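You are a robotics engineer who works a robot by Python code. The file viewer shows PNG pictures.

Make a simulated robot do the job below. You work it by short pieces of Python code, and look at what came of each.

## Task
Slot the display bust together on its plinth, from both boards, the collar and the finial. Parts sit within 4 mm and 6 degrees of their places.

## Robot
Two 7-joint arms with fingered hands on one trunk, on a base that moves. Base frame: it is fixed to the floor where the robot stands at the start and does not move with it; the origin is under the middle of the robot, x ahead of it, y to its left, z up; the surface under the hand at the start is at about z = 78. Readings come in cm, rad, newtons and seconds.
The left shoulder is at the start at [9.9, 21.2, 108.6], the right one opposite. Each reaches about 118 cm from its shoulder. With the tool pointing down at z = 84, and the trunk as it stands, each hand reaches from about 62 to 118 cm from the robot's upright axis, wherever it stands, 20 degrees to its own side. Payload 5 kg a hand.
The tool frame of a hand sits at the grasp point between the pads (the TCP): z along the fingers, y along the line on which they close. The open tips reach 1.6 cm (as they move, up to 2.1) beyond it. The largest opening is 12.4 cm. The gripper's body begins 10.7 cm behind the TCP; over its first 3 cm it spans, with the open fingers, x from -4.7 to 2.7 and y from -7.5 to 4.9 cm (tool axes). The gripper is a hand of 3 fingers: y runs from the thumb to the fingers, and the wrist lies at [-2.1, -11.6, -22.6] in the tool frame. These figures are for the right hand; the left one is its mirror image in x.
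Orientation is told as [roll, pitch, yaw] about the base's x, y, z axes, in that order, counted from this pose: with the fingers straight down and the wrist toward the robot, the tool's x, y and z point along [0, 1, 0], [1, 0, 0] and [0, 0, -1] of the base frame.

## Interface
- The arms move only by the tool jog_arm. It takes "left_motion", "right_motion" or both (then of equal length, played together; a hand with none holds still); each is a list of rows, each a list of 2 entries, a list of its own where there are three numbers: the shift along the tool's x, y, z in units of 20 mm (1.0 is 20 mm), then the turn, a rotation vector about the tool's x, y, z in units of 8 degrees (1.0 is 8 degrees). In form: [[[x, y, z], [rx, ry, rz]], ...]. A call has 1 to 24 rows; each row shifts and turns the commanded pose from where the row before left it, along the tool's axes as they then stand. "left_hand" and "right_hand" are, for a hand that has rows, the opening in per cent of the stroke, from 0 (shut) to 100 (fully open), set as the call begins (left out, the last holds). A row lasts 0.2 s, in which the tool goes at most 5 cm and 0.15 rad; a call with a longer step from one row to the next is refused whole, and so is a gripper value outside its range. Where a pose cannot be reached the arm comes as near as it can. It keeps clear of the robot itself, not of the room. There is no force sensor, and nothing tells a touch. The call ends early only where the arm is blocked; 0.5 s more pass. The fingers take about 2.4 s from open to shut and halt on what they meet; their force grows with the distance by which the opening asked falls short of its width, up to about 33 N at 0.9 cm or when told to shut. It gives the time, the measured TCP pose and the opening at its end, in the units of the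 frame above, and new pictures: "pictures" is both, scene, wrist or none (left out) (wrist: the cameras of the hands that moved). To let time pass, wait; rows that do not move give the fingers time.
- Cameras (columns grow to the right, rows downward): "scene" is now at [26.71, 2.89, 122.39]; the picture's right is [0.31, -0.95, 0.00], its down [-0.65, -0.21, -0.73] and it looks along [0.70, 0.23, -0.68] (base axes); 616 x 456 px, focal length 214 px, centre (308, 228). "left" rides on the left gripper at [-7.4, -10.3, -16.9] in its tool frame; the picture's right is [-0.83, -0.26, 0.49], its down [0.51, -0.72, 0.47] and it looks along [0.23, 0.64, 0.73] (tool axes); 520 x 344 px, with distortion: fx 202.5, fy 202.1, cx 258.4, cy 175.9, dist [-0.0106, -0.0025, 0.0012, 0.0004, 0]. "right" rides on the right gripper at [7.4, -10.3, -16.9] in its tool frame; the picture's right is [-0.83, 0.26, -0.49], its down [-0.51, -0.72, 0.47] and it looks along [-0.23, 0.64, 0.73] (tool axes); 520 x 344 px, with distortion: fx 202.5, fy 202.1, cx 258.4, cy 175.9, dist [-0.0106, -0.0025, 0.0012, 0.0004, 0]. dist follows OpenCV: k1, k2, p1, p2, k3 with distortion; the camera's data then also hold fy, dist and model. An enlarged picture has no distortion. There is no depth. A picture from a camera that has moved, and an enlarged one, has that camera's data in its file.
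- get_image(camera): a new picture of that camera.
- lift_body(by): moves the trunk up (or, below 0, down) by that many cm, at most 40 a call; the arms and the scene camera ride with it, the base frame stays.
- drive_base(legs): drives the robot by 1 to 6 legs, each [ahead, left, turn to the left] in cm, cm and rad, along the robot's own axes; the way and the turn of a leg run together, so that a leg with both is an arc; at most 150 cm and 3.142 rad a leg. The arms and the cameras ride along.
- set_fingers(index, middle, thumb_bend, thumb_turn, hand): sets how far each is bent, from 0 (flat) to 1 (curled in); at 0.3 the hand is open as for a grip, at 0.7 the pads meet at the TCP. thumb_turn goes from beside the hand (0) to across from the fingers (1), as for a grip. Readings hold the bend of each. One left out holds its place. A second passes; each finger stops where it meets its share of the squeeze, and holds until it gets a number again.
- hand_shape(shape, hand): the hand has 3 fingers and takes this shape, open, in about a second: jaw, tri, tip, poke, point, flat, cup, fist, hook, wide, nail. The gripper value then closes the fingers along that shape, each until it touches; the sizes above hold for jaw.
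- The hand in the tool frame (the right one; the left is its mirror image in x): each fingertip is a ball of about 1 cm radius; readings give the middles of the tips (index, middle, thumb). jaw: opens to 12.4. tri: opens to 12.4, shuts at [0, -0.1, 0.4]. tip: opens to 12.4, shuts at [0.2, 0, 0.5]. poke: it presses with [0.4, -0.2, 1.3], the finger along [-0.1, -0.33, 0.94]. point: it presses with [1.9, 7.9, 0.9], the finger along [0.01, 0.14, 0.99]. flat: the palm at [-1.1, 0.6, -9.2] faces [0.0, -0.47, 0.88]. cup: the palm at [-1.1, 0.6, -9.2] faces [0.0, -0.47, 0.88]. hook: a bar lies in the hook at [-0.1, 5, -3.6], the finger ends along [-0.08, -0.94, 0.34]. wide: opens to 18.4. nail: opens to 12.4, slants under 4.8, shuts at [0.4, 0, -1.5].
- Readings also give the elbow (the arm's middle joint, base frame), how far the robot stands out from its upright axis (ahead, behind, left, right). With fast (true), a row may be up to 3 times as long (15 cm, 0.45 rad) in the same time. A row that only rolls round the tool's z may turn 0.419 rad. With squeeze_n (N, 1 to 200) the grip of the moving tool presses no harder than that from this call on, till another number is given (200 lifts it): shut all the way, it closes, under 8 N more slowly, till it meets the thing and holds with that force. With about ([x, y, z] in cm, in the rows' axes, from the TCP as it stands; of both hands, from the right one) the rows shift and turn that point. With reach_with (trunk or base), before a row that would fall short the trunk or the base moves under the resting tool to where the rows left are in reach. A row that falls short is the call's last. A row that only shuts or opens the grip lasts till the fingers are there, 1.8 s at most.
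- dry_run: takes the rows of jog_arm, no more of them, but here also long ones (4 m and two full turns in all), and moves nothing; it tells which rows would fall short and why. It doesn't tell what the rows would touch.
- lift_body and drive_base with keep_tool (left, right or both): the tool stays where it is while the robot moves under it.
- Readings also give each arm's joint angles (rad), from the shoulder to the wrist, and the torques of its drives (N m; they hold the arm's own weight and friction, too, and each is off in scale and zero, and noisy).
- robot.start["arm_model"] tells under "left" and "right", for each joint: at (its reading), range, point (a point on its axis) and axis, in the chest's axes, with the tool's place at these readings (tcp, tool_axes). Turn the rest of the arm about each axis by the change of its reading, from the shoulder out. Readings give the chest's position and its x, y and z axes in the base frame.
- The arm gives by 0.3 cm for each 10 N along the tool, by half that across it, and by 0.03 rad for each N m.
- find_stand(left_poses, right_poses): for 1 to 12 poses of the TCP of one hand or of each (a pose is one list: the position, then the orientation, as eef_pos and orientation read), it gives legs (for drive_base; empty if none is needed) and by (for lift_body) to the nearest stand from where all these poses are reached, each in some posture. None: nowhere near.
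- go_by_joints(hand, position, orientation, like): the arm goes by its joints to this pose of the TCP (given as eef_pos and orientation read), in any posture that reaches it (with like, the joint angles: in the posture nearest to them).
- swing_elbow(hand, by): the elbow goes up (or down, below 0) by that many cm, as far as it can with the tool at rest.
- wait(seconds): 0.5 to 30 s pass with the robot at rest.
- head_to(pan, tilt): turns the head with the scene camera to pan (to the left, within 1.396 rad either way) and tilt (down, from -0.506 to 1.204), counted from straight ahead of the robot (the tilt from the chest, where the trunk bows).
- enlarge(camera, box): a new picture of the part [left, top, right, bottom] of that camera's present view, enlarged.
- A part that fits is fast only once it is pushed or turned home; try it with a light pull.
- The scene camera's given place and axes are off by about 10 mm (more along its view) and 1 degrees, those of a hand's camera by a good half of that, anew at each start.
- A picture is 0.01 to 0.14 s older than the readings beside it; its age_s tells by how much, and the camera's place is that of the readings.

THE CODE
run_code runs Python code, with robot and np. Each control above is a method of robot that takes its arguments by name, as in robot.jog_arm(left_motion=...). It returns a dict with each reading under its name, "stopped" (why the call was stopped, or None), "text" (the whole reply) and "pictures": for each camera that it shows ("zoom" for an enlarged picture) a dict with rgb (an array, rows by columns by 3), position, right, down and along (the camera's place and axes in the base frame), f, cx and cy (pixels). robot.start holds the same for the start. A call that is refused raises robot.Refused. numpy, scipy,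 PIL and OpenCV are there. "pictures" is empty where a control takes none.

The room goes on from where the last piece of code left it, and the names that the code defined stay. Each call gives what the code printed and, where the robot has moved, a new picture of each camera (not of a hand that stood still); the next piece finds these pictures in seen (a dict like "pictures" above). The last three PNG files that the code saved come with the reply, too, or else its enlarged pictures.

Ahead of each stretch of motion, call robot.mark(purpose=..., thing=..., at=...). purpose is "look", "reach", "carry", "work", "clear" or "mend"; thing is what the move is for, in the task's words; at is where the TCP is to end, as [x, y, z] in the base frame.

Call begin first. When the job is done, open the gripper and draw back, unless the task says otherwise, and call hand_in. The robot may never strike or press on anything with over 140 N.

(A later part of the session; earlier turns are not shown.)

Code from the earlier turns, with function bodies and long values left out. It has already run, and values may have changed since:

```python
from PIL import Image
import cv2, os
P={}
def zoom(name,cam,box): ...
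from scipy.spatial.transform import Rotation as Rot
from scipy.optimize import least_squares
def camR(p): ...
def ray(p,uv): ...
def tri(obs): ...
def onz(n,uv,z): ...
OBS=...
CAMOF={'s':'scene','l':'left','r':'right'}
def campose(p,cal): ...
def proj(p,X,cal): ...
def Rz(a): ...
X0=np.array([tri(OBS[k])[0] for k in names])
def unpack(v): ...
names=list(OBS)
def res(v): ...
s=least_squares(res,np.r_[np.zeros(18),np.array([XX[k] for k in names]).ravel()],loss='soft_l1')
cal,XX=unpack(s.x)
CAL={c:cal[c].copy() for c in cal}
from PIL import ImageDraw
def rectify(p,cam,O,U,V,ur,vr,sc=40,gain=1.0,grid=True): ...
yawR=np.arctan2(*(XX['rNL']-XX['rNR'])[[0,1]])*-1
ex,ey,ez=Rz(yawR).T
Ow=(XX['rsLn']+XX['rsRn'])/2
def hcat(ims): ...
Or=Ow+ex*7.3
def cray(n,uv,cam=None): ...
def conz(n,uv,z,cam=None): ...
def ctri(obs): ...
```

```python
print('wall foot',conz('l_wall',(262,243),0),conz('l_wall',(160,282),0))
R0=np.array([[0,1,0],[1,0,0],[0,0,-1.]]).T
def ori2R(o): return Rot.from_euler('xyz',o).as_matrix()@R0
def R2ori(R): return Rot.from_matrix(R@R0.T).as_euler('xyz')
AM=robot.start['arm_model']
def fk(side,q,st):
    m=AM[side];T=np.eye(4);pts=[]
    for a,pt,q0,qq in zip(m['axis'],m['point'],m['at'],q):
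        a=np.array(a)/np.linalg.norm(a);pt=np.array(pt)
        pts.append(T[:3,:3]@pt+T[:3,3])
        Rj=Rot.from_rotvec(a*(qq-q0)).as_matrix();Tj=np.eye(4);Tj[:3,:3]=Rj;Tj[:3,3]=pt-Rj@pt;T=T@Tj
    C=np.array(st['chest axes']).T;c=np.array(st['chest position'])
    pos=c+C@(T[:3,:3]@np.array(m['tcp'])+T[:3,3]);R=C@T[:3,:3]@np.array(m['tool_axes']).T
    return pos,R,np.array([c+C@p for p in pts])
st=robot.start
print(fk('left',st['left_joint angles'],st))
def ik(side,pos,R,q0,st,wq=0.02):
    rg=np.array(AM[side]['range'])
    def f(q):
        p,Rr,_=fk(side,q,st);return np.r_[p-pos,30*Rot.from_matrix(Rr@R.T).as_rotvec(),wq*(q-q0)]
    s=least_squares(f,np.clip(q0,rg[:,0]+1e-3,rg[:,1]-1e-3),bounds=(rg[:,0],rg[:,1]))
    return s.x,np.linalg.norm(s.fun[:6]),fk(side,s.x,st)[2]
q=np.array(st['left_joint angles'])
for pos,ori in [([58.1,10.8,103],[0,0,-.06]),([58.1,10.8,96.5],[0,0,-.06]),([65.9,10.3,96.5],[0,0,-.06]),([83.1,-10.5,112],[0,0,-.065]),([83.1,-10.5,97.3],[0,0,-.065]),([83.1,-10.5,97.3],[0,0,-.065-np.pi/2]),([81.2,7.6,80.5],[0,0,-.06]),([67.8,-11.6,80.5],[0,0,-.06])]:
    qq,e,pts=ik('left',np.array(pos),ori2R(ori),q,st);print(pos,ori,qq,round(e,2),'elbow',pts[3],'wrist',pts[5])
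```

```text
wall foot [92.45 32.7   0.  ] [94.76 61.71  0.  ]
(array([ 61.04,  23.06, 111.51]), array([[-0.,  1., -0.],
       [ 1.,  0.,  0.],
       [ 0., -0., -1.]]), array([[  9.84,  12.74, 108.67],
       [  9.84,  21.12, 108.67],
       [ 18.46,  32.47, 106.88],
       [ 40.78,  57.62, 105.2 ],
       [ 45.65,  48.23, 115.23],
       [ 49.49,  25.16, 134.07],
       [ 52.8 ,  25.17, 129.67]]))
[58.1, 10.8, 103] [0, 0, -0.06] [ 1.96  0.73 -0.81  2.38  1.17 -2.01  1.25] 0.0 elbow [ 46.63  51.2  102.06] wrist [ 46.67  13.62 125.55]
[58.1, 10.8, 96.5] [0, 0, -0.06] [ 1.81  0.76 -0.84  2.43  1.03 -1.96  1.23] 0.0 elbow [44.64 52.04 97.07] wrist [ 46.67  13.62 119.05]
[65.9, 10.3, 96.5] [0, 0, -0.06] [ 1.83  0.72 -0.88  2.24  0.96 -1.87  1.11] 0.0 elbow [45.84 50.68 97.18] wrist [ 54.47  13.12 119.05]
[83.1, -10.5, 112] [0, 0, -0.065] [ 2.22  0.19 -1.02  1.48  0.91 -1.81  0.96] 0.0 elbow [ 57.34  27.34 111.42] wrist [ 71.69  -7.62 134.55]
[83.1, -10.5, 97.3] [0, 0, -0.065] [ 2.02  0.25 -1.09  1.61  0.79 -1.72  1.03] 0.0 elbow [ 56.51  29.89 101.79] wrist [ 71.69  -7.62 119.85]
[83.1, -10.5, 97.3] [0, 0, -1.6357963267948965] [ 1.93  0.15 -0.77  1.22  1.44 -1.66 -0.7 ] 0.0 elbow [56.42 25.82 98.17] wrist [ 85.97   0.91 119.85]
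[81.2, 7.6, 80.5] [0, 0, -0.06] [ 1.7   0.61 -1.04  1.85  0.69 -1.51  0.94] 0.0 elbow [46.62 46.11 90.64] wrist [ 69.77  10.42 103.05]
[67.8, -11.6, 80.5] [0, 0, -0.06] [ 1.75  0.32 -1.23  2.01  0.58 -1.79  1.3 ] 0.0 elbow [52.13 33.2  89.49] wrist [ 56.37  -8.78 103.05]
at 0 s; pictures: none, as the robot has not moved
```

```python
lib=r'''
from scipy.ndimage import map_coordinates, gaussian_filter
RB=np.array([[0,1,0],[0,0,1],[1,0,0.]]).T   # board local: X width (world y), Y up, Z normal (world x)
def sym(h): 
    h=np.array(h,float); return np.r_[h,(h*[-1,1])[::-1]]
def neck(G):
    a,b,H,c=G['nw'][0],G['tw'][0],G['H'][0],G['ch'][0]; hs,hn=G['hs'][0],G['hn'][0]
    return [(G['sw'][0],hs),(a,hs),(a,hn-c),(a-c,hn),(b,hn),(b,H-c),(b-c,H)]
def outline(G,k):
    L=G['tl'][0];c=G['ch'][0];s=G['slot'][0]/2;H=G['H'][0];cb=G['cb'][0]
    if k=='wood':
        w=G['wo'];t=G['wt'][0]
        return sym([(t-cb,-L),(t,-L+cb),(t,0),(w[0],0),(w[1],w[2]),(w[3],w[4])]+neck(G)+[(s+c,H),(s,H-c),(s,G['wsl'][0])])
    w=G['ro'];t=G['rt'][0]
    return sym([(s,G['rsl'][0]),(s,-L+cb),(s+cb,-L),(t-cb,-L),(t,-L+cb),(t,0),(w[0],0),(w[1],w[2]),(w[3],w[4]),(w[5],w[6])]+neck(G))
def rect(a,b,x=0): return np.array([(x+a,b),(x-a,b),(x-a,-b),(x+a,-b)],float)
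def prism(G,name):
    zt=G['zt'][0]
    if name=='plinth':
        x,y,yaw=G['pl'];W,L,Hh=G['pld'];a,b,s=G['pls']/2
        cr=np.array([(a,s),(s,s),(s,b),(-s,b),(-s,s),(-a,s),(-a,-s),(-s,-s),(-s,-b),(s,-b),(s,-s),(a,-s)])
        return [rect(W/2,L/2),cr],(0,Hh),Rz(yaw),np.array([x,y,zt])
    if name=='rack':
        x,y,yaw=G['rk'];W,L,Hh=G['rkd'];d,a,b=G['rks']
        return [rect(W/2,L/2),rect(a/2,b/2,d),rect(a/2,b/2,-d)],(0,Hh),Rz(yaw),np.array([x,y,zt])
    k=name.split('_')[0];v=G[name];t=G['th'][0]/2
    return [outline(G,k)],(-t,t),Rot.from_euler('xyz',v[3:]).as_matrix()@RB,v[:3]
def edges(G,name):
    loops,(z0,z1),R,t=prism(G,name);E=[]
    for i,l in enumerate(loops):
        n=np.roll(l,-1,0);o=np.ones((len(l),1))
        E.append(np.stack([np.c_[l,o*z1],np.c_[n,o*z1]],1))
        if i==0:
            E.append(np.stack([np.c_[l,o*z0],np.c_[n,o*z0]],1));E.append(np.stack([np.c_[l,o*z0],np.c_[l,o*z1]],1))
    return np.concatenate(E)@R.T+t
def hidden(G,objs,o,X):
    hid=np.zeros(len(X),bool)
    for name in objs:
        loops,(z0,z1),R,t=prism(G,name);sc=100;off=22
        m=np.zeros((2*off*sc,2*off*sc),np.uint8)
        cv2.fillPoly(m,[np.round((loops[0]+off)*sc).astype(np.int32)],1)
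        for l in loops[1:]: cv2.fillPoly(m,[np.round((l+off)*sc).astype(np.int32)],0)
        m=cv2.erode(m,np.ones((3,3),np.uint8))
        a=(o-t)@R;B=(X-t)@R;D=B-a
        dz=np.where(abs(D[:,2])<1e-9,1e-9,D[:,2])
        s0=(z0+.004-a[2])/dz;s1=(z1-.004-a[2])/dz
        lo=np.clip(np.minimum(s0,s1),0,1);hi=np.clip(np.maximum(s0,s1),0,1)
        ss=lo[:,None]+(hi-lo)[:,None]*np.linspace(0,1,300)[None]
        Q=a[:2]+ss[...,None]*D[:,None,:2];I=np.clip(np.round((Q+off)*sc).astype(int),0,2*off*sc-1)
        hid|=(m[I[...,1],I[...,0]].any(1))&(hi>lo)
    return hid
def calof(G,v):
    c=G['c_'+v['cam']]
    return c+G[v['jit']] if v.get('jit') else c
def samples(G,v,step=7):
    p=P[v['pic']];cal=calof(G,v);o=campose(p,cal)[1];Rc=campose(p,cal)[0];out=[]
    h,w=p['rgb'].shape[:2]
    for name in v['objs']:
        E=edges(G,name);a=proj(p,E[:,0],cal);b=proj(p,E[:,1],cal);ln=np.linalg.norm(b-a,axis=1)
        idx=[];ts=[]
        for i in range(len(E)):
            if ln[i]<7 or ln[i]>4000 or ((E[i]-o)@Rc[:,2]).min()<2: continue
            n=max(1,int((ln[i]-6)/step));mg=3/ln[i]
            for t in mg+(1-2*mg)*(np.arange(n)+.5)/n: idx.append(i);ts.append(t)
        if not idx: continue
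        idx=np.array(idx);ts=np.array(ts);X=E[idx,0]+ts[:,None]*(E[idx,1]-E[idx,0]);q=proj(p,X,cal)
        ok=(q[:,0]>6)&(q[:,0]<w-6)&(q[:,1]>6)&(q[:,1]<h-6)
        idx,ts,X,q=idx[ok],ts[ok],X[ok],q[ok]
        if len(idx)==0: continue
        ok=~hidden(G,v['objs']+v.get('occ',[]),o,X)
        for poly in v.get('mask',[]):
            ok&=np.array([cv2.pointPolygonTest(np.array(poly,np.float32),(float(x),float(y)),False)<0 for x,y in q],bool)
        d=(b-a)[idx];d/=np.linalg.norm(d,axis=1)[:,None]
        if ok.any(): out.append(dict(name=name,idx=idx[ok],t=ts[ok],q=q[ok],n=np.c_[-d[ok,1],d[ok,0]]))
    return out
_IM={}
def measure(G,v,rng,thr=2.0):
    p=P[v['pic']]
    if v['pic'] not in _IM or _IM[v['pic']][0] is not p:
        _IM[v['pic']]=(p,gaussian_filter(p['rgb'].astype(float),(0.7,0.7,0)))
    im=_IM[v['pic']][1];S=samples(G,v)
    if not S: return []
    allq=np.concatenate([s['q'] for s in S]);alln=np.concatenate([s['n'] for s in S]);out=[]
    for s in S:
        ds=np.arange(-rng-1,rng+1.01,.25);q,n=s['q'],s['n'];tg=np.c_[n[:,1],-n[:,0]];prof=0
        for k in(-2,-1,0,1,2):
            Q=q[:,None]+ds[None,:,None]*n[:,None]+k*tg[:,None]-.5
            prof=prof+np.stack([map_coordinates(im[...,c],[Q[...,1],Q[...,0]],order=1,mode='nearest') for c in range(3)],-1)/5
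        g=np.linalg.norm(prof[:,4:]-prof[:,:-4],axis=2);dd=ds[2:-2]
        keep=[];off=[]
        for i in range(len(q)):
            rel=allq-q[i];dn=rel@n[i];near=(abs(rel@tg[i])<6)&(abs(alln@n[i])>.9)&(abs(dn)>.6)&(abs(dn)<2*rng+3)
            lo=max([-rng]+[x/2 for x in dn[near] if x<0]);hi=min([rng]+[x/2 for x in dn[near] if x>0])
            if hi<1.2 and hi<rng or lo>-1.2 and lo>-rng: continue
            gi=g[i];pk=[j for j in range(1,len(dd)-1) if lo<=dd[j]<=hi and gi[j]>=gi[j-1] and gi[j]>gi[j+1] and gi[j]>thr]
            if not pk: continue
            j=max(pk,key=lambda j:gi[j]);j0=j1=j
            while j0>0 and gi[j0-1]>.6*gi[j] and gi[j0-1]<=gi[j0]: j0-=1
            while j1<len(dd)-1 and gi[j1+1]>.6*gi[j] and gi[j1+1]<=gi[j1]: j1+=1
            ww=gi[j0:j1+1]-.6*gi[j];keep.append(i);off.append((ww*dd[j0:j1+1]).sum()/ww.sum())
        if keep:
            keep=np.array(keep);out.append(dict(name=s['name'],idx=s['idx'][keep],t=s['t'][keep],n=n[keep],m=q[keep]+np.array(off)[:,None]*n[keep]))
    return out
def eres(G,views,M):
    cache={};r=[]
    for v,ms in zip(views,M):
        for m in ms:
            if m['name'] not in cache: cache[m['name']]=edges(G,m['name'])
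            E=cache[m['name']][m['idx']];X=E[:,0]+m['t'][:,None]*(E[:,1]-E[:,0])
            r.append(((proj(P[v['pic']],X,calof(G,v))-m['m'])*m['n']).sum(1))
    return r
def fit(G,views,free,rngs=(5,3,2),pts=(),extra=None,sig=0.6,verbose=True):
    keys=list(free);pri={k:(np.array(free[k][0],float) if isinstance(free[k],tuple) else G[k].copy()) for k in keys}
    sg={k:np.array(free[k][1] if isinstance(free[k],tuple) else free[k],float) for k in keys}
    def un(x):
        H=dict(G);i=0
        for k in keys: n=len(G[k]);H[k]=x[i:i+n];i+=n
        return H
    for rng in rngs:
        M=[measure(G,v,rng) if rng>0 else [] for v in views]
        def f(x):
            H=un(x);e=eres(H,views,M);e=np.concatenate(e)/sig if e else np.zeros(0);c=max(rng/3,.5)/sig
            e=np.sign(e)*c*np.sqrt(np.log1p((e/c)**2))
            r=[e]+[(H[k]-pri[k])/sg[k] for k in keys]
            for v,fn,uv,s_ in pts: r.append((proj(P[v['pic']],fn(H),calof(H,v))[0]-uv)/s_)
            if extra: r.append(np.array(extra(H)))
            return np.concatenate(r)
        s=least_squares(f,np.concatenate([G[k] for k in keys]),x_scale='jac',max_nfev=25)
        G.update({k:v.copy() for k,v in un(s.x).items() if k in keys})
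    sd=np.sqrt(np.diag(np.linalg.inv(s.jac.T@s.jac)));SD={k:v for k,v in un(sd).items() if k in keys}
    if verbose:
        for v,ms in zip(views,M):
            e=eres(G,[v],[ms]);print(v['pic'],[(m['name'],len(x),round(float(np.median(abs(x))),2)) for m,x in zip(ms,e)])
    return SD
def overlay(G,v,up=2,gain=1.3,box=None):
    p=P[v['pic']];im=(255*(p['rgb']/255.)**(1/gain)).astype(np.uint8);I=Image.fromarray(im)
    I=I.resize((I.size[0]*up,I.size[1]*up),Image.BICUBIC);d=ImageDraw.Draw(I)
    for s in samples(G,v,step=4):
        for x,y in s['q']*up: d.rectangle([x-1,y-1,x,y],fill=(0,255,0))
    return I.crop([b*up for b in box]) if box else I
def show(G,keys,SD=None):
    for k in keys: print(k,np.round(G[k],4).tolist(),'' if SD is None or k not in SD else np.round(SD[k],3).tolist())
'''
open('lib.py','w').write(lib);exec(lib)
A=lambda *a:np.array(a,float)
G=dict(zt=A(78.45),pl=A(83.09,-10.51,-.0655),pld=A(11,15.02,2.89),pls=A(7.18,9.19,.66),
 rk=A(62.37,10.55,-.063),rkd=A(10.97,12.96,2.12),rks=A(3.5,.8,9.7),
 nw=A(2.2),tw=A(1.4),H=A(18.45),ch=A(.22),hs=A(13.95),hn=A(17.2),sw=A(3.0),tl=A(1.6),slot=A(.66),cb=A(.2),th=A(.6),
 wo=A(4.0,4.7,8.3,4.45,11.6),wt=A(3.5),wsl=A(8.45),ro=A(5.2,6.8,8.5,8.0,11.6,7.6,12.7),rt=A(4.5),rsl=A(8.45),
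 wood_0=A(58.8,10.76,80.57,-.005,-.042,-.063),red_0=A(65.85,10.33,80.6,0,0,-.063))
for c in CAL: G['c_'+c]=CAL[c].copy()
V0=[dict(pic=n,cam=CAMOF[n[0]],objs=['plinth']) for n in('l_pl','r_pl','s_pl2')]
V0+=[dict(pic=n,cam=CAMOF[n[0]],objs=['rack','wood_0','red_0']) for n in('l_red','l_wood','s_top','s_bot','s_rack','r_rack')]
hcat([overlay(G,V0[3]),overlay(G,V0[4])]).save('a.png');overlay(G,V0[7]).save('b.png')
```

```text
at 0 s; pictures: b.png
```

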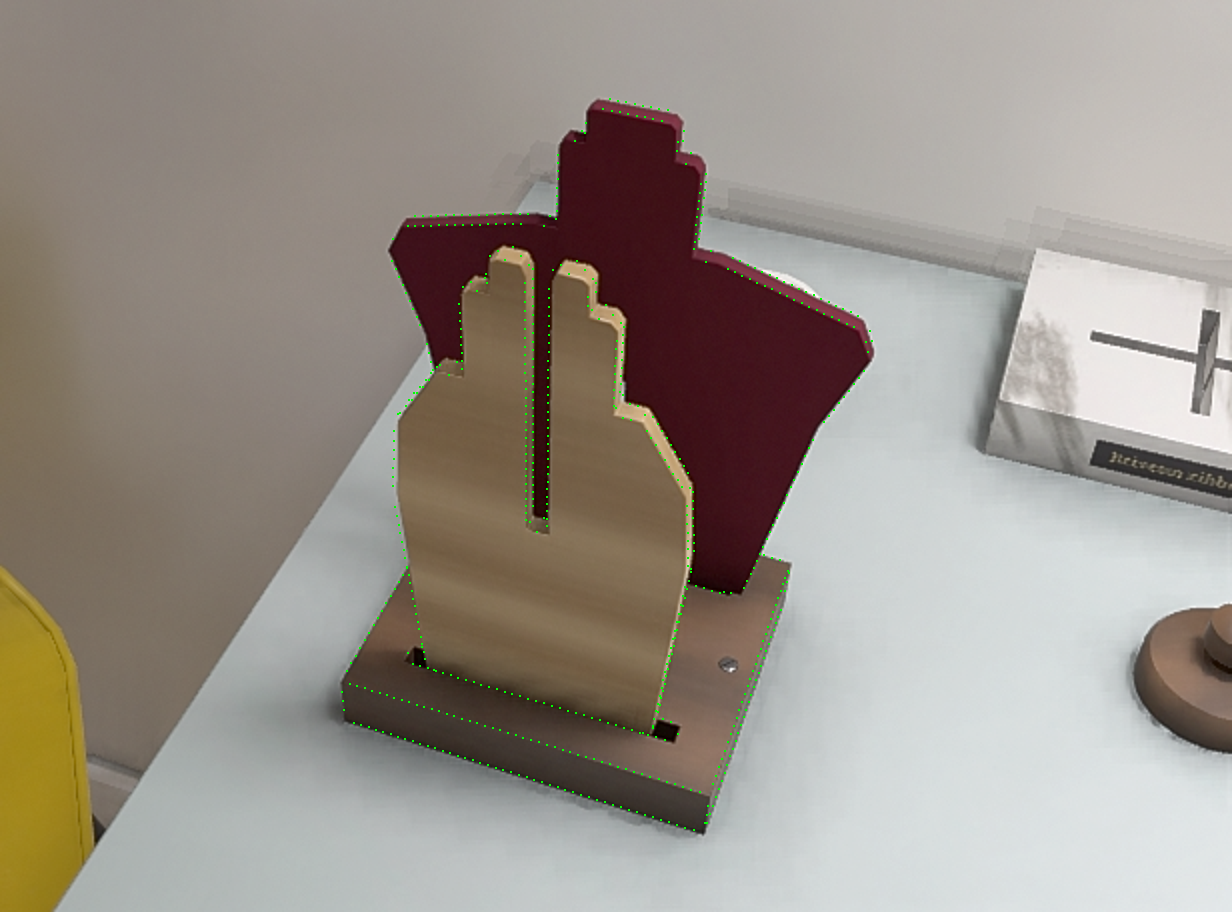

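```python
import time
CS=(np.zeros(6),[.7,.7,1.5,.012,.012,.012]);CH=(np.zeros(6),[.4,.4,.7,.007,.007,.007])
shape=dict(nw=.2,tw=.2,H=.3,hs=.3,hn=.3,sw=.3,slot=.1,th=.1,wo=.3,wsl=.3,ro=.3,rsl=.3,pld=.3,pls=.2,rkd=.3,rks=.2)
free=dict(zt=1,pl=[1,1,.05],rk=[1,1,.05],wood_0=[1,1,.5,.05,.05,.05],red_0=[1,1,.5,.05,.05,.05],c_scene=CS,c_left=CH,c_right=CH,**shape)
def ex0(H): return [(H['red_0'][2]-H['zt'][0]-H['rkd'][2])/.03]
t=time.time();SD=fit(G,V0,free,rngs=(6,4,2.5,2),extra=ex0);print(time.time()-t)
show(G,free,SD)
hcat([overlay(G,V0[3]),overlay(G,V0[4])]).save('c.png');hcat([overlay(G,V0[5]),overlay(G,V0[6])]).save('d.png');hcat([overlay(G,V0[0]),overlay(G,V0[1])]).save('e.png')
```

```text
l_pl [('plinth', 280, 0.13)]
r_pl [('plinth', 246, 0.12)]
s_pl2 [('plinth', 305, 0.1)]
l_red [('rack', 70, 0.15), ('wood_0', 58, 0.53), ('red_0', 224, 0.22)]
l_wood [('rack', 245, 0.21), ('wood_0', 168, 0.38), ('red_0', 21, 0.46)]
s_top [('wood_0', 209, 0.22), ('red_0', 215, 0.23)]
s_bot [('rack', 257, 0.18), ('wood_0', 158, 0.21), ('red_0', 28, 0.26)]
s_rack [('rack', 110, 0.1), ('wood_0', 121, 0.18), ('red_0', 87, 0.1)]
r_rack [('rack', 94, 0.1), ('red_0', 58, 0.24)]
22.54154896736145
zt [78.4023] [0.26]
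pl [83.0694, -10.4843, -0.0642] [0.295, 0.27, 0.004]
rk [62.348, 10.5642, -0.062] [0.282, 0.243, 0.004]
wood_0 [58.7874, 10.7866, 80.5539, 0.0007, -0.0434, -0.0603] [0.282, 0.241, 0.257, 0.001, 0.001, 0.004]
red_0 [65.8829, 10.3487, 80.5761, 0.001, -0.0048, -0.0627] [0.283, 0.245, 0.257, 0.001, 0.001, 0.004]
c_scene [0.6025, 0.2353, -2.236, -0.0106, 0.0005, 0.0057] [0.267, 0.224, 0.33, 0.001, 0.003, 0.003]
c_left [-0.04, -0.1651, -0.0996, -0.0031, -0.0041, 0.0025] [0.249, 0.236, 0.308, 0.002, 0.002, 0.003]
c_right [-0.2951, -0.104, 0.1254, -0.0024, -0.0, 0.0014] [0.256, 0.244, 0.303, 0.002, 0.002, 0.003]
nw [2.1856] [0.008]
tw [1.3984] [0.006]
H [18.4951] [0.07]
hs [14.0702] [0.055]
hn [17.2822] [0.066]
sw [2.9776] [0.013]
slot [0.7172] [0.004]
th [0.5662] [0.003]
wo [4.0189, 4.5947, 8.5055, 4.396, 11.5636] [0.017, 0.018, 0.069, 0.018, 0.049]
wsl [8.4843] [0.039]
ro [5.2024, 6.8143, 8.6112, 8.0001, 11.6827, 7.5187, 12.7614] [0.021, 0.028, 0.059, 0.03, 0.049, 0.03, 0.05]
rsl [8.6356] [0.054]
pld [11.0543, 15.0321, 2.9539] [0.042, 0.056, 0.012]
pls [7.16, 9.1804, 0.7131] [0.041, 0.041, 0.006]
rkd [11.039, 13.0472, 2.1556] [0.041, 0.049, 0.01]
rks [3.5287, 0.7853, 9.6786] [0.013, 0.007, 0.04]
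at 0 s; pictures: none, as the robot has not moved
```

```python
lib2=r'''
from scipy.interpolate import CubicSpline, PchipInterpolator
from scipy.spatial.transform import Slerp
def meas(r,side='left'): return np.array(r[side+'_eef_pos'],float),ori2R(r[side+'_orientation'])
def path(start,wps,n,ease=True):
    ps=[start[0]]+[np.array(w[0],float) for w in wps];Rs=[start[1]]+[w[1] for w in wps]
    rv=[np.zeros(3)]+[Rot.from_matrix(R@Rs[0].T).as_rotvec() for R in Rs[1:]]
    d=[0]
    for i in range(1,len(ps)): d.append(d[-1]+max(np.linalg.norm(ps[i]-ps[i-1]),25*np.linalg.norm(rv[i]-rv[i-1]),1e-3))
    f=PchipInterpolator(d,np.c_[ps,rv]);u=np.arange(1,n+1)/n
    if ease: u=.35*u+.65*(3*u**2-2*u**3)
    return [(x[:3],Rot.from_rotvec(x[3:]).as_matrix()@Rs[0]) for x in f(u*d[-1])]
def rows_of(start,poses):
    p,R=start;rows=[]
    for q,S in poses:
        rows.append([(R.T@(q-p)/2).tolist(),(Rot.from_matrix(R.T@S).as_rotvec()/np.radians(8)).tolist()]);p,R=q,S
    return rows
def report(r,side='left'):
    p,R=meas(r,side);c=CMD[side]
    print('stopped',r['stopped'],'t',r['time_s'],'pos',p,'ori',r[side+'_orientation'],'err',p-c[0],np.round(Rot.from_matrix(R@c[1].T).as_rotvec(),4).tolist(),'gap',r[side+'_finger_gap'])
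    print(' tips',r[side+'_fingertips'],'q',r[side+'_joint angles'],'tau',r[side+'_joint torques'],'out',r['stands out'],'chest',r['chest position'])
def go(poses,side='left',hand=None,dry=False,**kw):
    global last
    rows=rows_of(CMD[side],poses);a={side+'_motion':rows}
    if dry:
        print('max step',max(np.linalg.norm(r[0])*2 for r in rows),max(np.linalg.norm(r[1])*np.radians(8) for r in rows))
        print(robot.dry_run(**a)['text']);return
    if hand is not None: a[side+'_hand']=hand
    r=robot.jog_arm(**a,**kw);CMD[side]=(poses[-1][0].copy(),poses[-1][1].copy());last=r;LOG.append(r);report(r,side);return r
def hold(n,side='left'): return [CMD[side]]*n
def Rx(a): return Rot.from_euler('x',a).as_matrix()
def Ry(a): return Rot.from_euler('y',a).as_matrix()
def iktrace(poses,st,side='left',every=3):
    q=np.array(st[side+'_joint angles'])
    for i,(p,R) in enumerate(poses):
        q,e,pts=ik(side,p,R,q,st)
        if i%every==0 or i==len(poses)-1: print(i,p,q,round(e,2),'el',pts[3],'wr',pts[5])
'''
open('lib2.py','w').write(lib2);exec(lib2)
CMD={s:meas(robot.start,s) for s in('left','right')};LOG=[];last=robot.start
tilt=np.radians(17);yr=-.0615
Rw=Rz(yr)@Rx(tilt)@R0;print(Rw)
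exr,eyr,_=Rz(yr).T
Og=np.array([58.72,10.79,80.55])
gw=Og+eyr*(-.27)+A(0,0,14.7);pre=gw+A(0,0,7.0)
pA=path(CMD['left'],[(pre+A(.3,2.0,3.5),Rz(yr)@Rx(tilt*.8)@R0),(pre,Rw)],11)
Rwp=Rz(-.0642-np.pi/2)@Rx(tilt)@R0
pB=path((pre,Rw),[(gw,Rw)],4)
print(gw);iktrace(pA+pB+[(A(82.8,-10.5,100),Rwp),(A(82.8,-10.5,96),Rwp)],last,every=2)
go(pA+pB,dry=True)
```

```text
[[ 0.06  1.    0.02]
 [ 0.95 -0.06  0.29]
 [ 0.29  0.   -0.96]]
[58.7  10.52 95.25]
0 [ 60.92  22.12 111.43] [ 2.03  0.9  -0.68  2.23  1.29 -2.01  1.03] 0.0 el [ 41.2   57.34 106.07] wr [ 49.34  23.92 134.  ]
2 [ 60.32  19.32 110.55] [ 2.11  0.87 -0.8   2.26  1.28 -2.01  1.07] 0.0 el [ 42.61  56.16 108.26] wr [ 48.73  20.03 133.19]
4 [ 59.65  16.06 108.81] [ 2.2   0.83 -0.95  2.29  1.27 -2.01  1.13] 0.0 el [ 44.4   54.34 110.6 ] wr [ 48.01  15.39 131.42]
6 [ 59.13  13.26 106.51] [ 2.26  0.77 -1.08  2.31  1.25 -2.01  1.2 ] 0.0 el [ 46.11  52.3  112.52] wr [ 47.4   11.18 128.99]
8 [ 58.82  11.39 104.09] [ 2.3   0.73 -1.19  2.33  1.22 -2.01  1.25] 0.0 el [ 47.4   50.57 113.56] wr [ 47.03   8.16 126.4 ]
10 [ 58.7   10.52 102.25] [ 2.3   0.71 -1.25  2.34  1.19 -2.01  1.28] 0.0 el [ 48.11  49.64 113.6 ] wr [ 46.87   6.69 124.44]
12 [58.7  10.52 98.75] [ 2.25  0.72 -1.29  2.37  1.13 -1.98  1.3 ] 0.0 el [ 48.03  50.01 111.68] wr [ 46.87   6.69 120.94]
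14 [58.7  10.52 95.25] [ 2.21  0.73 -1.33  2.39  1.06 -1.96  1.32] 0.0 el [ 47.9   50.32 109.74] wr [ 46.87   6.69 117.44]
16 [ 82.8 -10.5  96. ] [ 1.97  0.34 -1.02  1.49  1.45 -1.33 -0.69] 0.0 el [ 55.23  34.06 100.06] wr [ 78.99   1.34 118.19]
max step 2.176562500000003 0.03796330851980896
every row is in reach
left fingertips at the last pose, as now bent (base frame): [[65.7, 9.4, 94.5], [65.9, 11.8, 95.1], [51.5, 11.1, 94.9]]
at 0 s; pictures: scene
```

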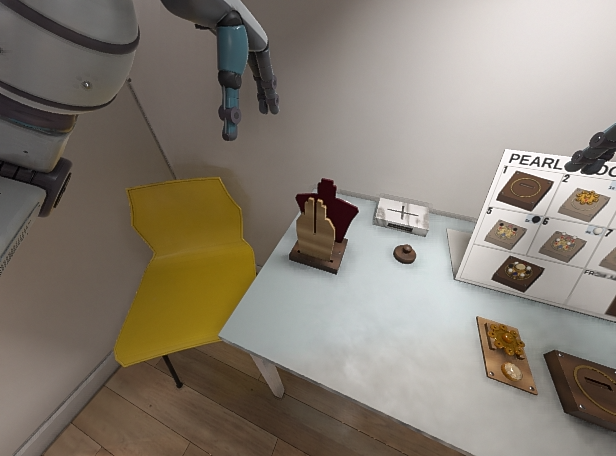

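```python
robot.mark(purpose='reach',thing='wooden board',at=gw.tolist())
r=go(pA,hand=32)
def box_of(p,cam,X,mg=6,minw=0):
    q=proj(p,X,G['c_'+cam]);lo=q.min(0)-mg;hi=q.max(0)+mg;h,w=p['rgb'].shape[:2]
    c=(lo+hi)/2;s=np.maximum(hi-lo,[minw,minw*h/w]);lo=np.maximum(c-s/2,0);hi=np.minimum(c+s/2,[w,h])
    return [int(lo[0]),int(lo[1]),int(np.ceil(hi[0])),int(np.ceil(hi[1]))]
def snap(name,cam):
    P[name]=robot.get_image(camera=cam)['pictures'][cam];return P[name]
def zoomat(name,cam,X,base,mg=6,minw=0): return zoom(name,cam,box_of(P[base],cam,np.array(X).reshape(-1,3),mg,minw))
snap('l_1','left');snap('s_1','scene')
zoomat('l_pl1','left',edges(G,'plinth'),'l_1')
zoomat('l_rk1','left',np.r_[edges(G,'red_0'),edges(G,'wood_0')],'l_1')
zoom('s_h1','scene',[270,110,390,240])
```

```text
stopped None t 2.7 pos [ 58.85  10.67 102.24] ori [0.291, -0.004, -0.057] err [ 0.15  0.15 -0.01] [-0.0059, -0.0037, 0.0045] gap 3.83
 tips [[-0.84, 2.98, 0.47], [1.52, 3.0, 0.53], [0.06, -3.06, 0.42]] q [2.532, 0.747, -1.489, 2.339, 1.276, -1.831, 1.347] tau [33.51, -2.06, 13.88, -5.01, -1.25, -0.17, 0.25] out [71.7, 29.7, 58.9, 69.0] chest [8.44, 0.02, 109.48]
at 3 s; pictures: scene, left, l_pl1.png, l_rk1.png, s_h1.png
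```

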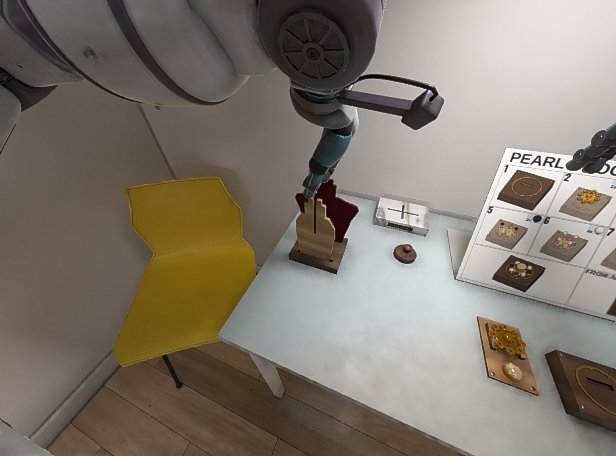

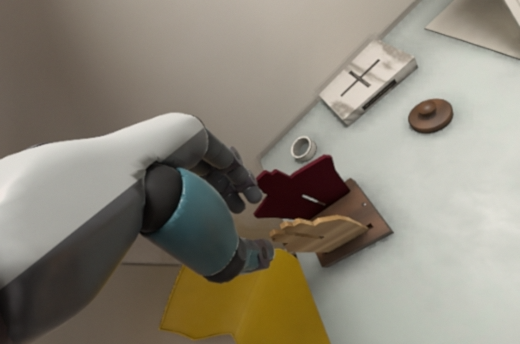

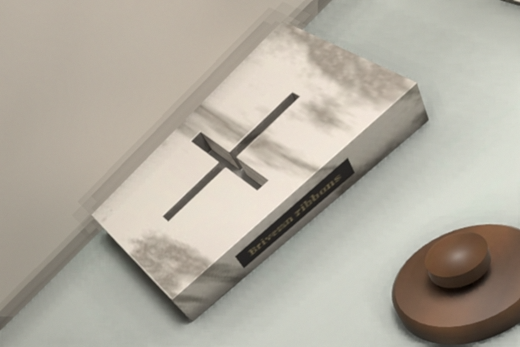

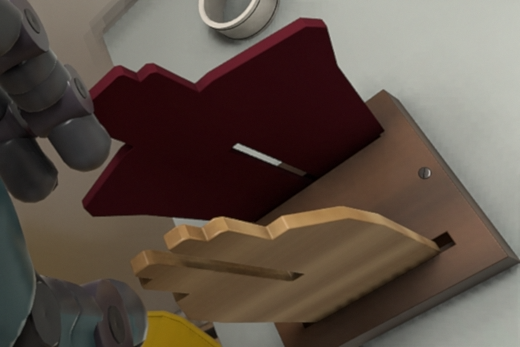

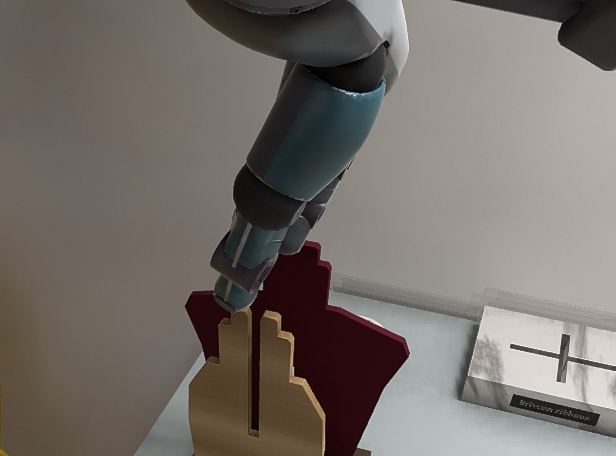

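```python
JS=(np.zeros(6),[.04,.04,.04,.001,.001,.001])
for j in('jl0','jl1','js1'): G[j]=np.zeros(6)
for v in V0:
    if v['cam']=='left': v['jit']='jl0'
V1=[dict(pic='l_pl1',cam='left',objs=['plinth'],jit='jl1'),dict(pic='l_rk1',cam='left',objs=['rack','wood_0','red_0'],jit='jl1',mask=[[(0,0),(60,0),(120,140),(150,290),(150,347),(0,347)]]),
    dict(pic='s_h1',cam='scene',objs=['wood_0','red_0','plinth'],occ=['rack'],jit='js1',mask=[[(200,315),(260,315),(330,230),(400,0),(200,0)]])]
free2=dict(free,jl0=JS,jl1=JS,js1=JS)
SD=fit(G,V0+V1,free2,rngs=(6,3,2),extra=ex0);show(G,free2,SD)
def tipsW(r,side='left'):
    p,R=meas(r,side);return p+np.array(r[side+'_fingertips'])@R.T
def drawballs(I,v,X,up=2,rad=1.0):
    d=ImageDraw.Draw(I);p=P[v['pic']];cal=calof(G,v);Rc,o=campose(p,cal)
    for x in X:
        w=(x-o);L=np.linalg.norm(w);w/=L;a=np.cross(w,[0,0,1]);a/=np.linalg.norm(a);b=np.cross(w,a)
        th=np.linspace(0,2*np.pi,40);q=proj(p,x+rad*(np.outer(np.cos(th),a)+np.outer(np.sin(th),b)),cal)*up
        for s,t in q: d.rectangle([s-1,t-1,s,t],fill=(255,255,0))
    return I
drawballs(overlay(G,V1[1]),V1[1],tipsW(r)).save('a1.png');drawballs(overlay(G,V1[2]),V1[2],tipsW(r)).save('b1.png')
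```

```text
l_pl [('plinth', 280, 0.11)]
r_pl [('plinth', 246, 0.12)]
s_pl2 [('plinth', 305, 0.09)]
l_red [('rack', 70, 0.14), ('wood_0', 58, 0.53), ('red_0', 224, 0.22)]
l_wood [('rack', 246, 0.19), ('wood_0', 167, 0.42), ('red_0', 21, 0.41)]
s_top [('wood_0', 209, 0.23), ('red_0', 216, 0.25)]
s_bot [('rack', 258, 0.18), ('wood_0', 157, 0.19), ('red_0', 28, 0.25)]
s_rack [('rack', 115, 0.12), ('wood_0', 123, 0.21), ('red_0', 87, 0.11)]
r_rack [('rack', 94, 0.12), ('red_0', 59, 0.25)]
l_pl1 [('plinth', 246, 0.18)]
l_rk1 [('rack', 148, 0.24), ('wood_0', 136, 0.17), ('red_0', 123, 0.21)]
s_h1 [('wood_0', 99, 0.2), ('red_0', 46, 0.1), ('plinth', 98, 0.1)]
zt [78.2195] [0.169]
pl [83.1012, -10.8205, -0.0652] [0.284, 0.21, 0.002]
rk [62.3279, 10.3392, -0.0634] [0.279, 0.165, 0.002]
wood_0 [58.7506, 10.568, 80.3645, 0.0005, -0.0412, -0.062] [0.28, 0.163, 0.169, 0.001, 0.001, 0.002]
red_0 [65.8822, 10.1158, 80.3937, 0.0006, -0.0031, -0.0645] [0.279, 0.168, 0.169, 0.001, 0.001, 0.002]
c_scene [0.7682, 0.3857, -2.4283, -0.0107, 0.0012, 0.0067] [0.18, 0.179, 0.319, 0.001, 0.002, 0.002]
c_left [0.0832, -0.254, -0.1628, -0.0045, -0.0026, 0.0036] [0.155, 0.213, 0.286, 0.002, 0.001, 0.002]
c_right [0.0336, 0.1393, 0.1956, -0.0032, -0.001, 0.0022] [0.238, 0.212, 0.267, 0.001, 0.002, 0.002]
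nw [2.1973] [0.007]
tw [1.403] [0.005]
H [18.5636] [0.057]
hs [14.1212] [0.045]
hn [17.3462] [0.054]
sw [2.9955] [0.01]
slot [0.723] [0.003]
th [0.5692] [0.003]
wo [4.0296, 4.6185, 8.5464, 4.418, 11.6106] [0.014, 0.014, 0.064, 0.014, 0.042]
wsl [8.5232] [0.033]
ro [5.2227, 6.8494, 8.6529, 8.0404, 11.7239, 7.5558, 12.8059] [0.017, 0.023, 0.055, 0.024, 0.042, 0.024, 0.042]
rsl [8.6757] [0.046]
pld [11.0932, 15.1032, 2.9656] [0.034, 0.044, 0.009]
pls [7.1757, 9.216, 0.713] [0.035, 0.034, 0.005]
rkd [11.0876, 13.1035, 2.1653] [0.033, 0.038, 0.009]
rks [3.5417, 0.7834, 9.7216] [0.011, 0.007, 0.033]
jl0 [-0.0115, -0.0269, -0.0115, 0.001, 0.0001, -0.0] [0.037, 0.036, 0.035, 0.001, 0.001, 0.001]
jl1 [0.0123, 0.0243, 0.011, -0.0011, -0.0002, 0.0001] [0.037, 0.036, 0.035, 0.001, 0.001, 0.001]
js1 [0.021, 0.008, -0.0005, -0.0002, -0.0001, -0.0002] [0.019, 0.025, 0.029, 0.001, 0.0, 0.0]
at 3 s; pictures: a1.png, b1.png
```

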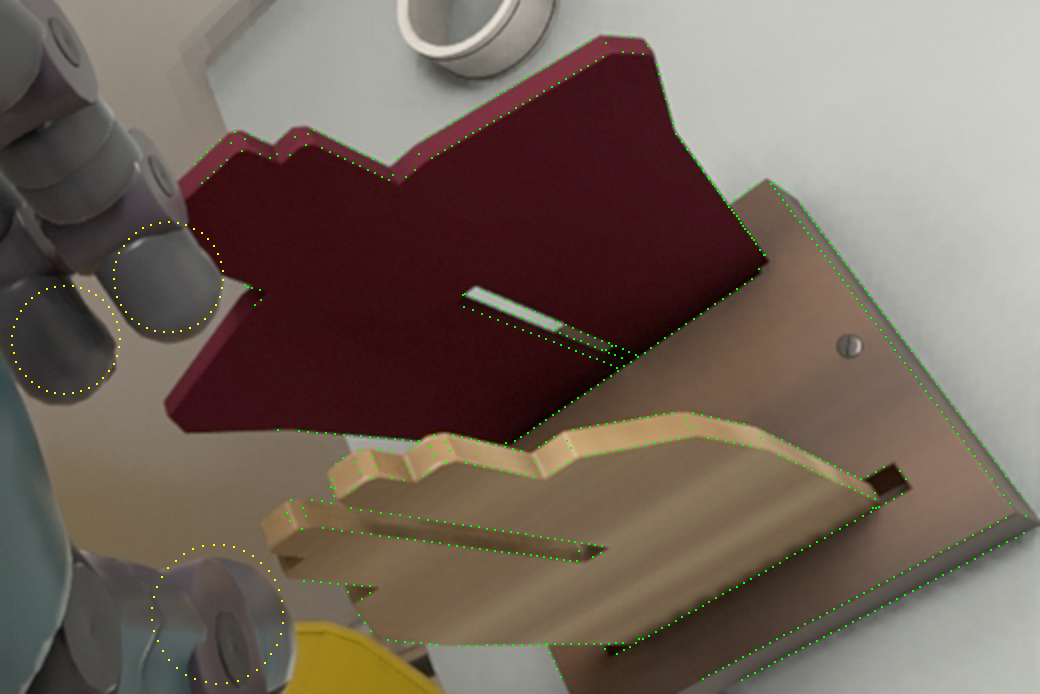

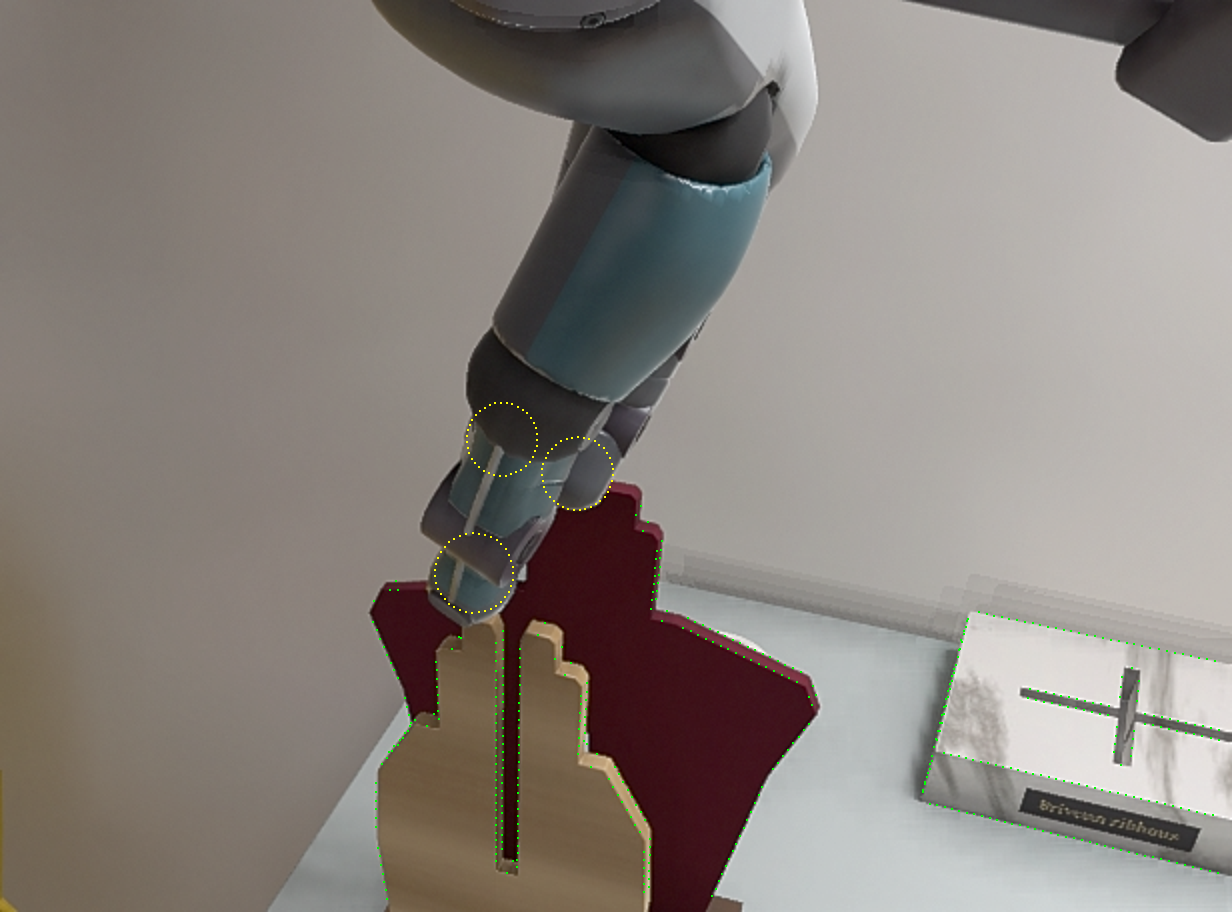

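```python
gw=A(58.66,10.22,95.1)
robot.mark(purpose='reach',thing='wooden board',at=gw.tolist())
r=go(path(CMD['left'],[(gw,Rw)],6))
r=go(hold(1),hand=0)
snap('l_2','left');snap('s_2','scene')
zoomat('l_rk2','left',np.r_[edges(G,'red_0'),edges(G,'wood_0')],'l_2')
zoom('s_h2','scene',[270,150,390,280])
```

```text
stopped None t 4.4 pos [58.67 10.3  94.75] ori [0.292, 0.0, -0.057] err [ 0.01  0.08 -0.35] [-0.0047, 0.0003, 0.0045] gap 3.83
 tips [[-0.84, 2.98, 0.47], [1.52, 3.0, 0.53], [0.06, -3.06, 0.42]] q [2.421, 0.74, -1.58, 2.389, 1.126, -1.798, 1.421] tau [34.63, -1.31, 13.93, -2.89, -1.27, -0.27, 0.25] out [71.7, 29.7, 58.4, 69.1] chest [8.23, 0.03, 110.23]
stopped None t 6.4 pos [58.69 10.31 94.78] ori [0.295, -0.003, -0.058] err [ 0.03  0.09 -0.32] [-0.0019, -0.0029, 0.0035] gap 0.02
 tips [[-0.96, 0.78, 0.57], [1.47, 0.7, 0.44], [-0.05, -1.34, 0.26]] q [2.421, 0.74, -1.58, 2.391, 1.122, -1.798, 1.421] tau [34.68, -1.19, 13.51, -2.58, -1.01, -0.08, 0.28] out [71.7, 29.7, 58.4, 69.1] chest [8.23, 0.03, 110.23]
at 6 s; pictures: scene, left, l_rk2.png, s_h2.png
```

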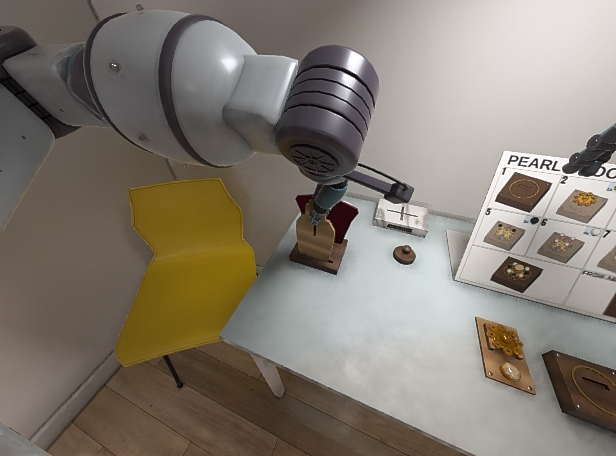

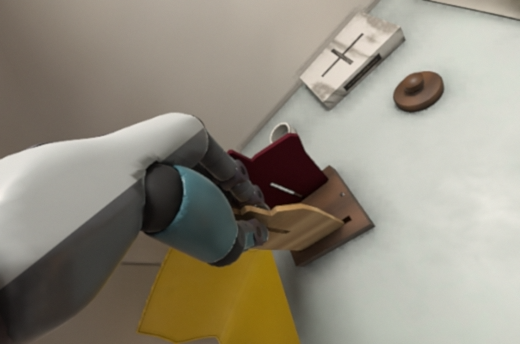

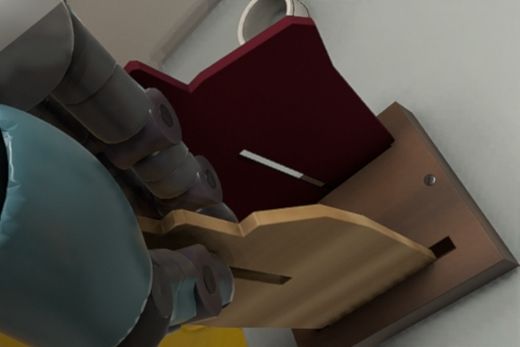

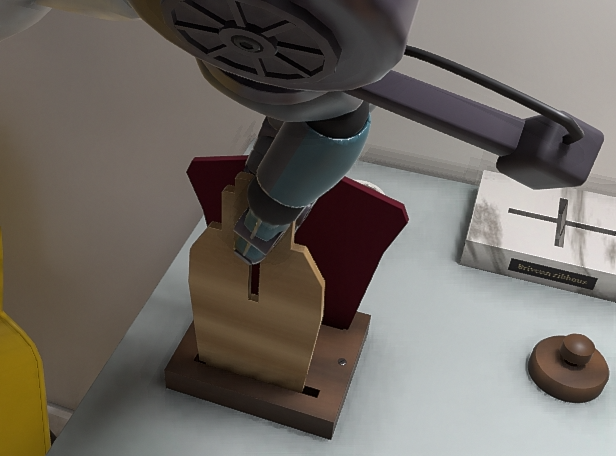

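```python
r2=r
for j in('jl2','js2'): G[j]=np.zeros(6)
G['wood_2']=G['wood_0']+A(0,.3,0,0,.02,0)
V2=[dict(pic='l_rk2',cam='left',objs=['rack','wood_2','red_0'],jit='jl2',mask=[[(0,0),(80,0),(185,100),(240,215),(240,310),(160,347),(0,347)]]),
    dict(pic='s_h2',cam='scene',objs=['rack','wood_2','red_0','plinth'],jit='js2',mask=[[(230,265),(275,270),(345,180),(380,125),(500,160),(535,195),(600,190),(616,0),(150,0),(245,150)]])]
SD=fit(G,V2,dict(jl2=JS,js2=JS,wood_2=[1,1,.5,.05,.05,.05]),rngs=(10,6,3,2));show(G,['wood_2','jl2','js2'],SD)
overlay(G,V2[0]).save('a2.png');overlay(G,V2[1]).save('b2.png')
```

```text
l_rk2 [('rack', 133, 0.23), ('wood_2', 84, 0.18), ('red_0', 85, 0.22)]
s_h2 [('rack', 104, 0.1), ('wood_2', 54, 0.14), ('red_0', 54, 0.14), ('plinth', 92, 0.11)]
wood_2 [58.7367, 10.9199, 80.5006, 0.0313, -0.0473, -0.0651] [0.022, 0.018, 0.027, 0.002, 0.002, 0.002]
jl2 [0.1268, 0.1, 0.0177, -0.0016, 0.0017, -0.0015] [0.018, 0.018, 0.017, 0.001, 0.001, 0.001]
js2 [0.0122, 0.0023, -0.0139, -0.0001, -0.0002, -0.0001] [0.025, 0.027, 0.021, 0.0, 0.0, 0.0]
at 6 s; pictures: a2.png, b2.png
```

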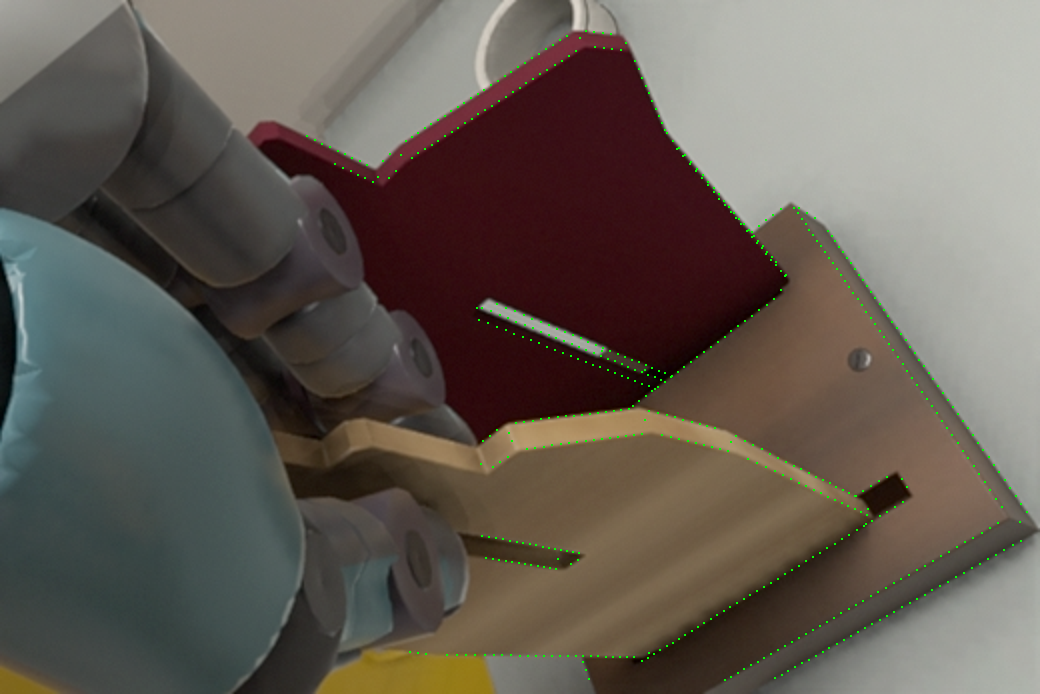

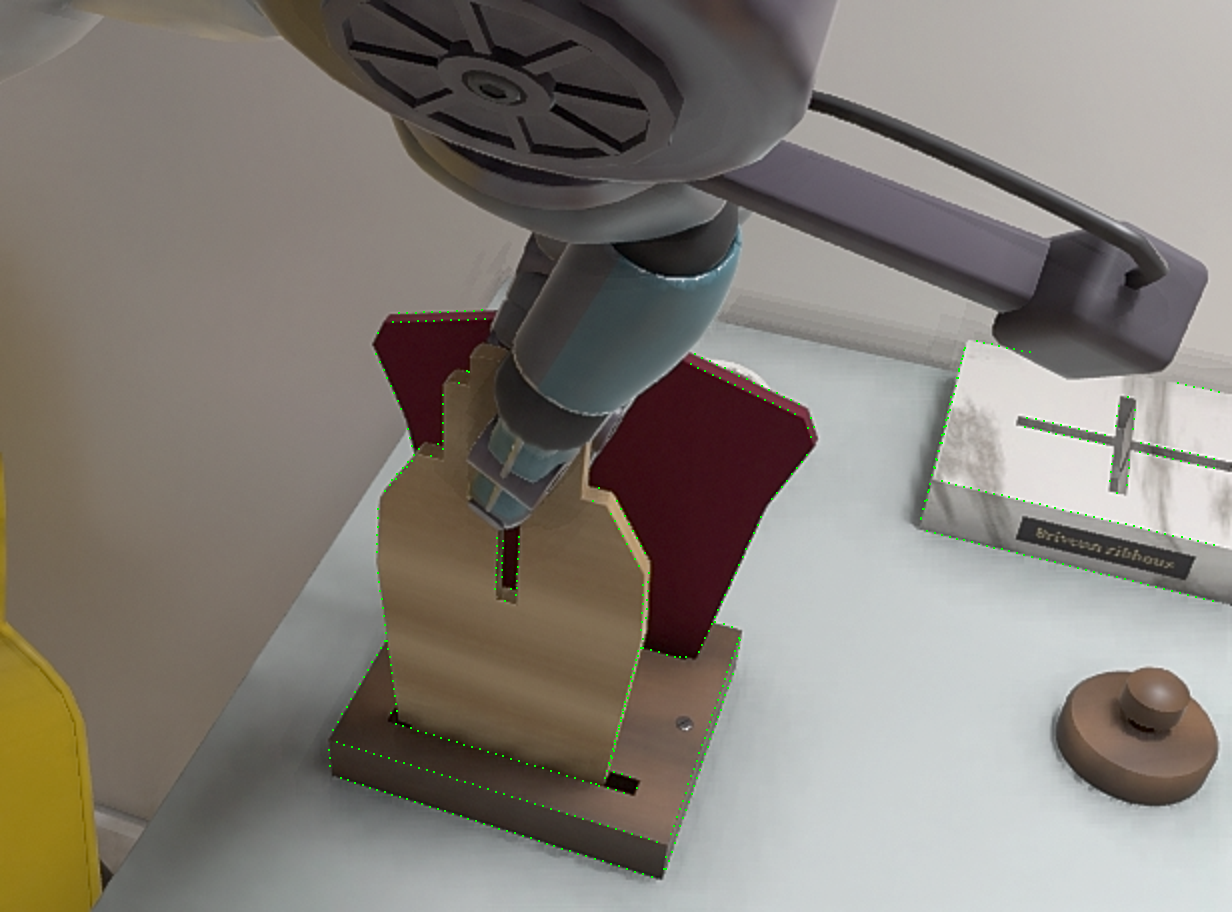

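```python
robot.mark(purpose='carry',thing='wooden board',at=[83.1,-10.8,95.8])
p0,Rc=CMD['left']
r=go(path(CMD['left'],[(p0+A(-.15,-.05,2.8),Rc),(p0+A(-.25,-.6,5.5),Rc)],7))
r3=r
snap('l_3','left');snap('s_3','scene')
def bpose(v): return np.array(v[:3]),Rot.from_euler('xyz',v[3:]).as_matrix()
def bvec(p,R): return np.r_[p,Rot.from_matrix(R).as_euler('xyz')]
def inhand(v,r,side='left'):
    p,R=meas(r,side);bp,bR=bpose(v);return R.T@(bp-p),R.T@bR
def fromhand(ih,pose): return bvec(pose[0]+pose[1]@ih[0],pose[1]@ih[1])
IH=inhand(G['wood_2'],r2);G['wood_3']=fromhand(IH,meas(r3))
zoomat('l_rk3','left',np.r_[edges(G,'rack'),edges(G,'wood_3')],'l_3')
zoomat('s_h3','scene',np.r_[edges(G,'rack'),edges(G,'wood_3')],'s_3')
```

```text
stopped None t 8.3 pos [ 58.53   9.72 100.39] ori [0.293, -0.001, -0.06] err [ 0.12  0.1  -0.21] [-0.0038, -0.0008, 0.0015] gap 0.02
 tips [[-0.84, 0.57, 0.56], [1.68, 0.79, 0.42], [-0.02, -1.23, 0.33]] q [2.506, 0.724, -1.51, 2.353, 1.248, -1.829, 1.386] tau [34.51, -1.58, 14.08, -5.2, -1.29, -0.31, 0.26] out [71.7, 29.7, 57.9, 69.0] chest [8.33, 0.07, 109.91]
at 8 s; pictures: scene, left, l_rk3.png, s_h3.png
```

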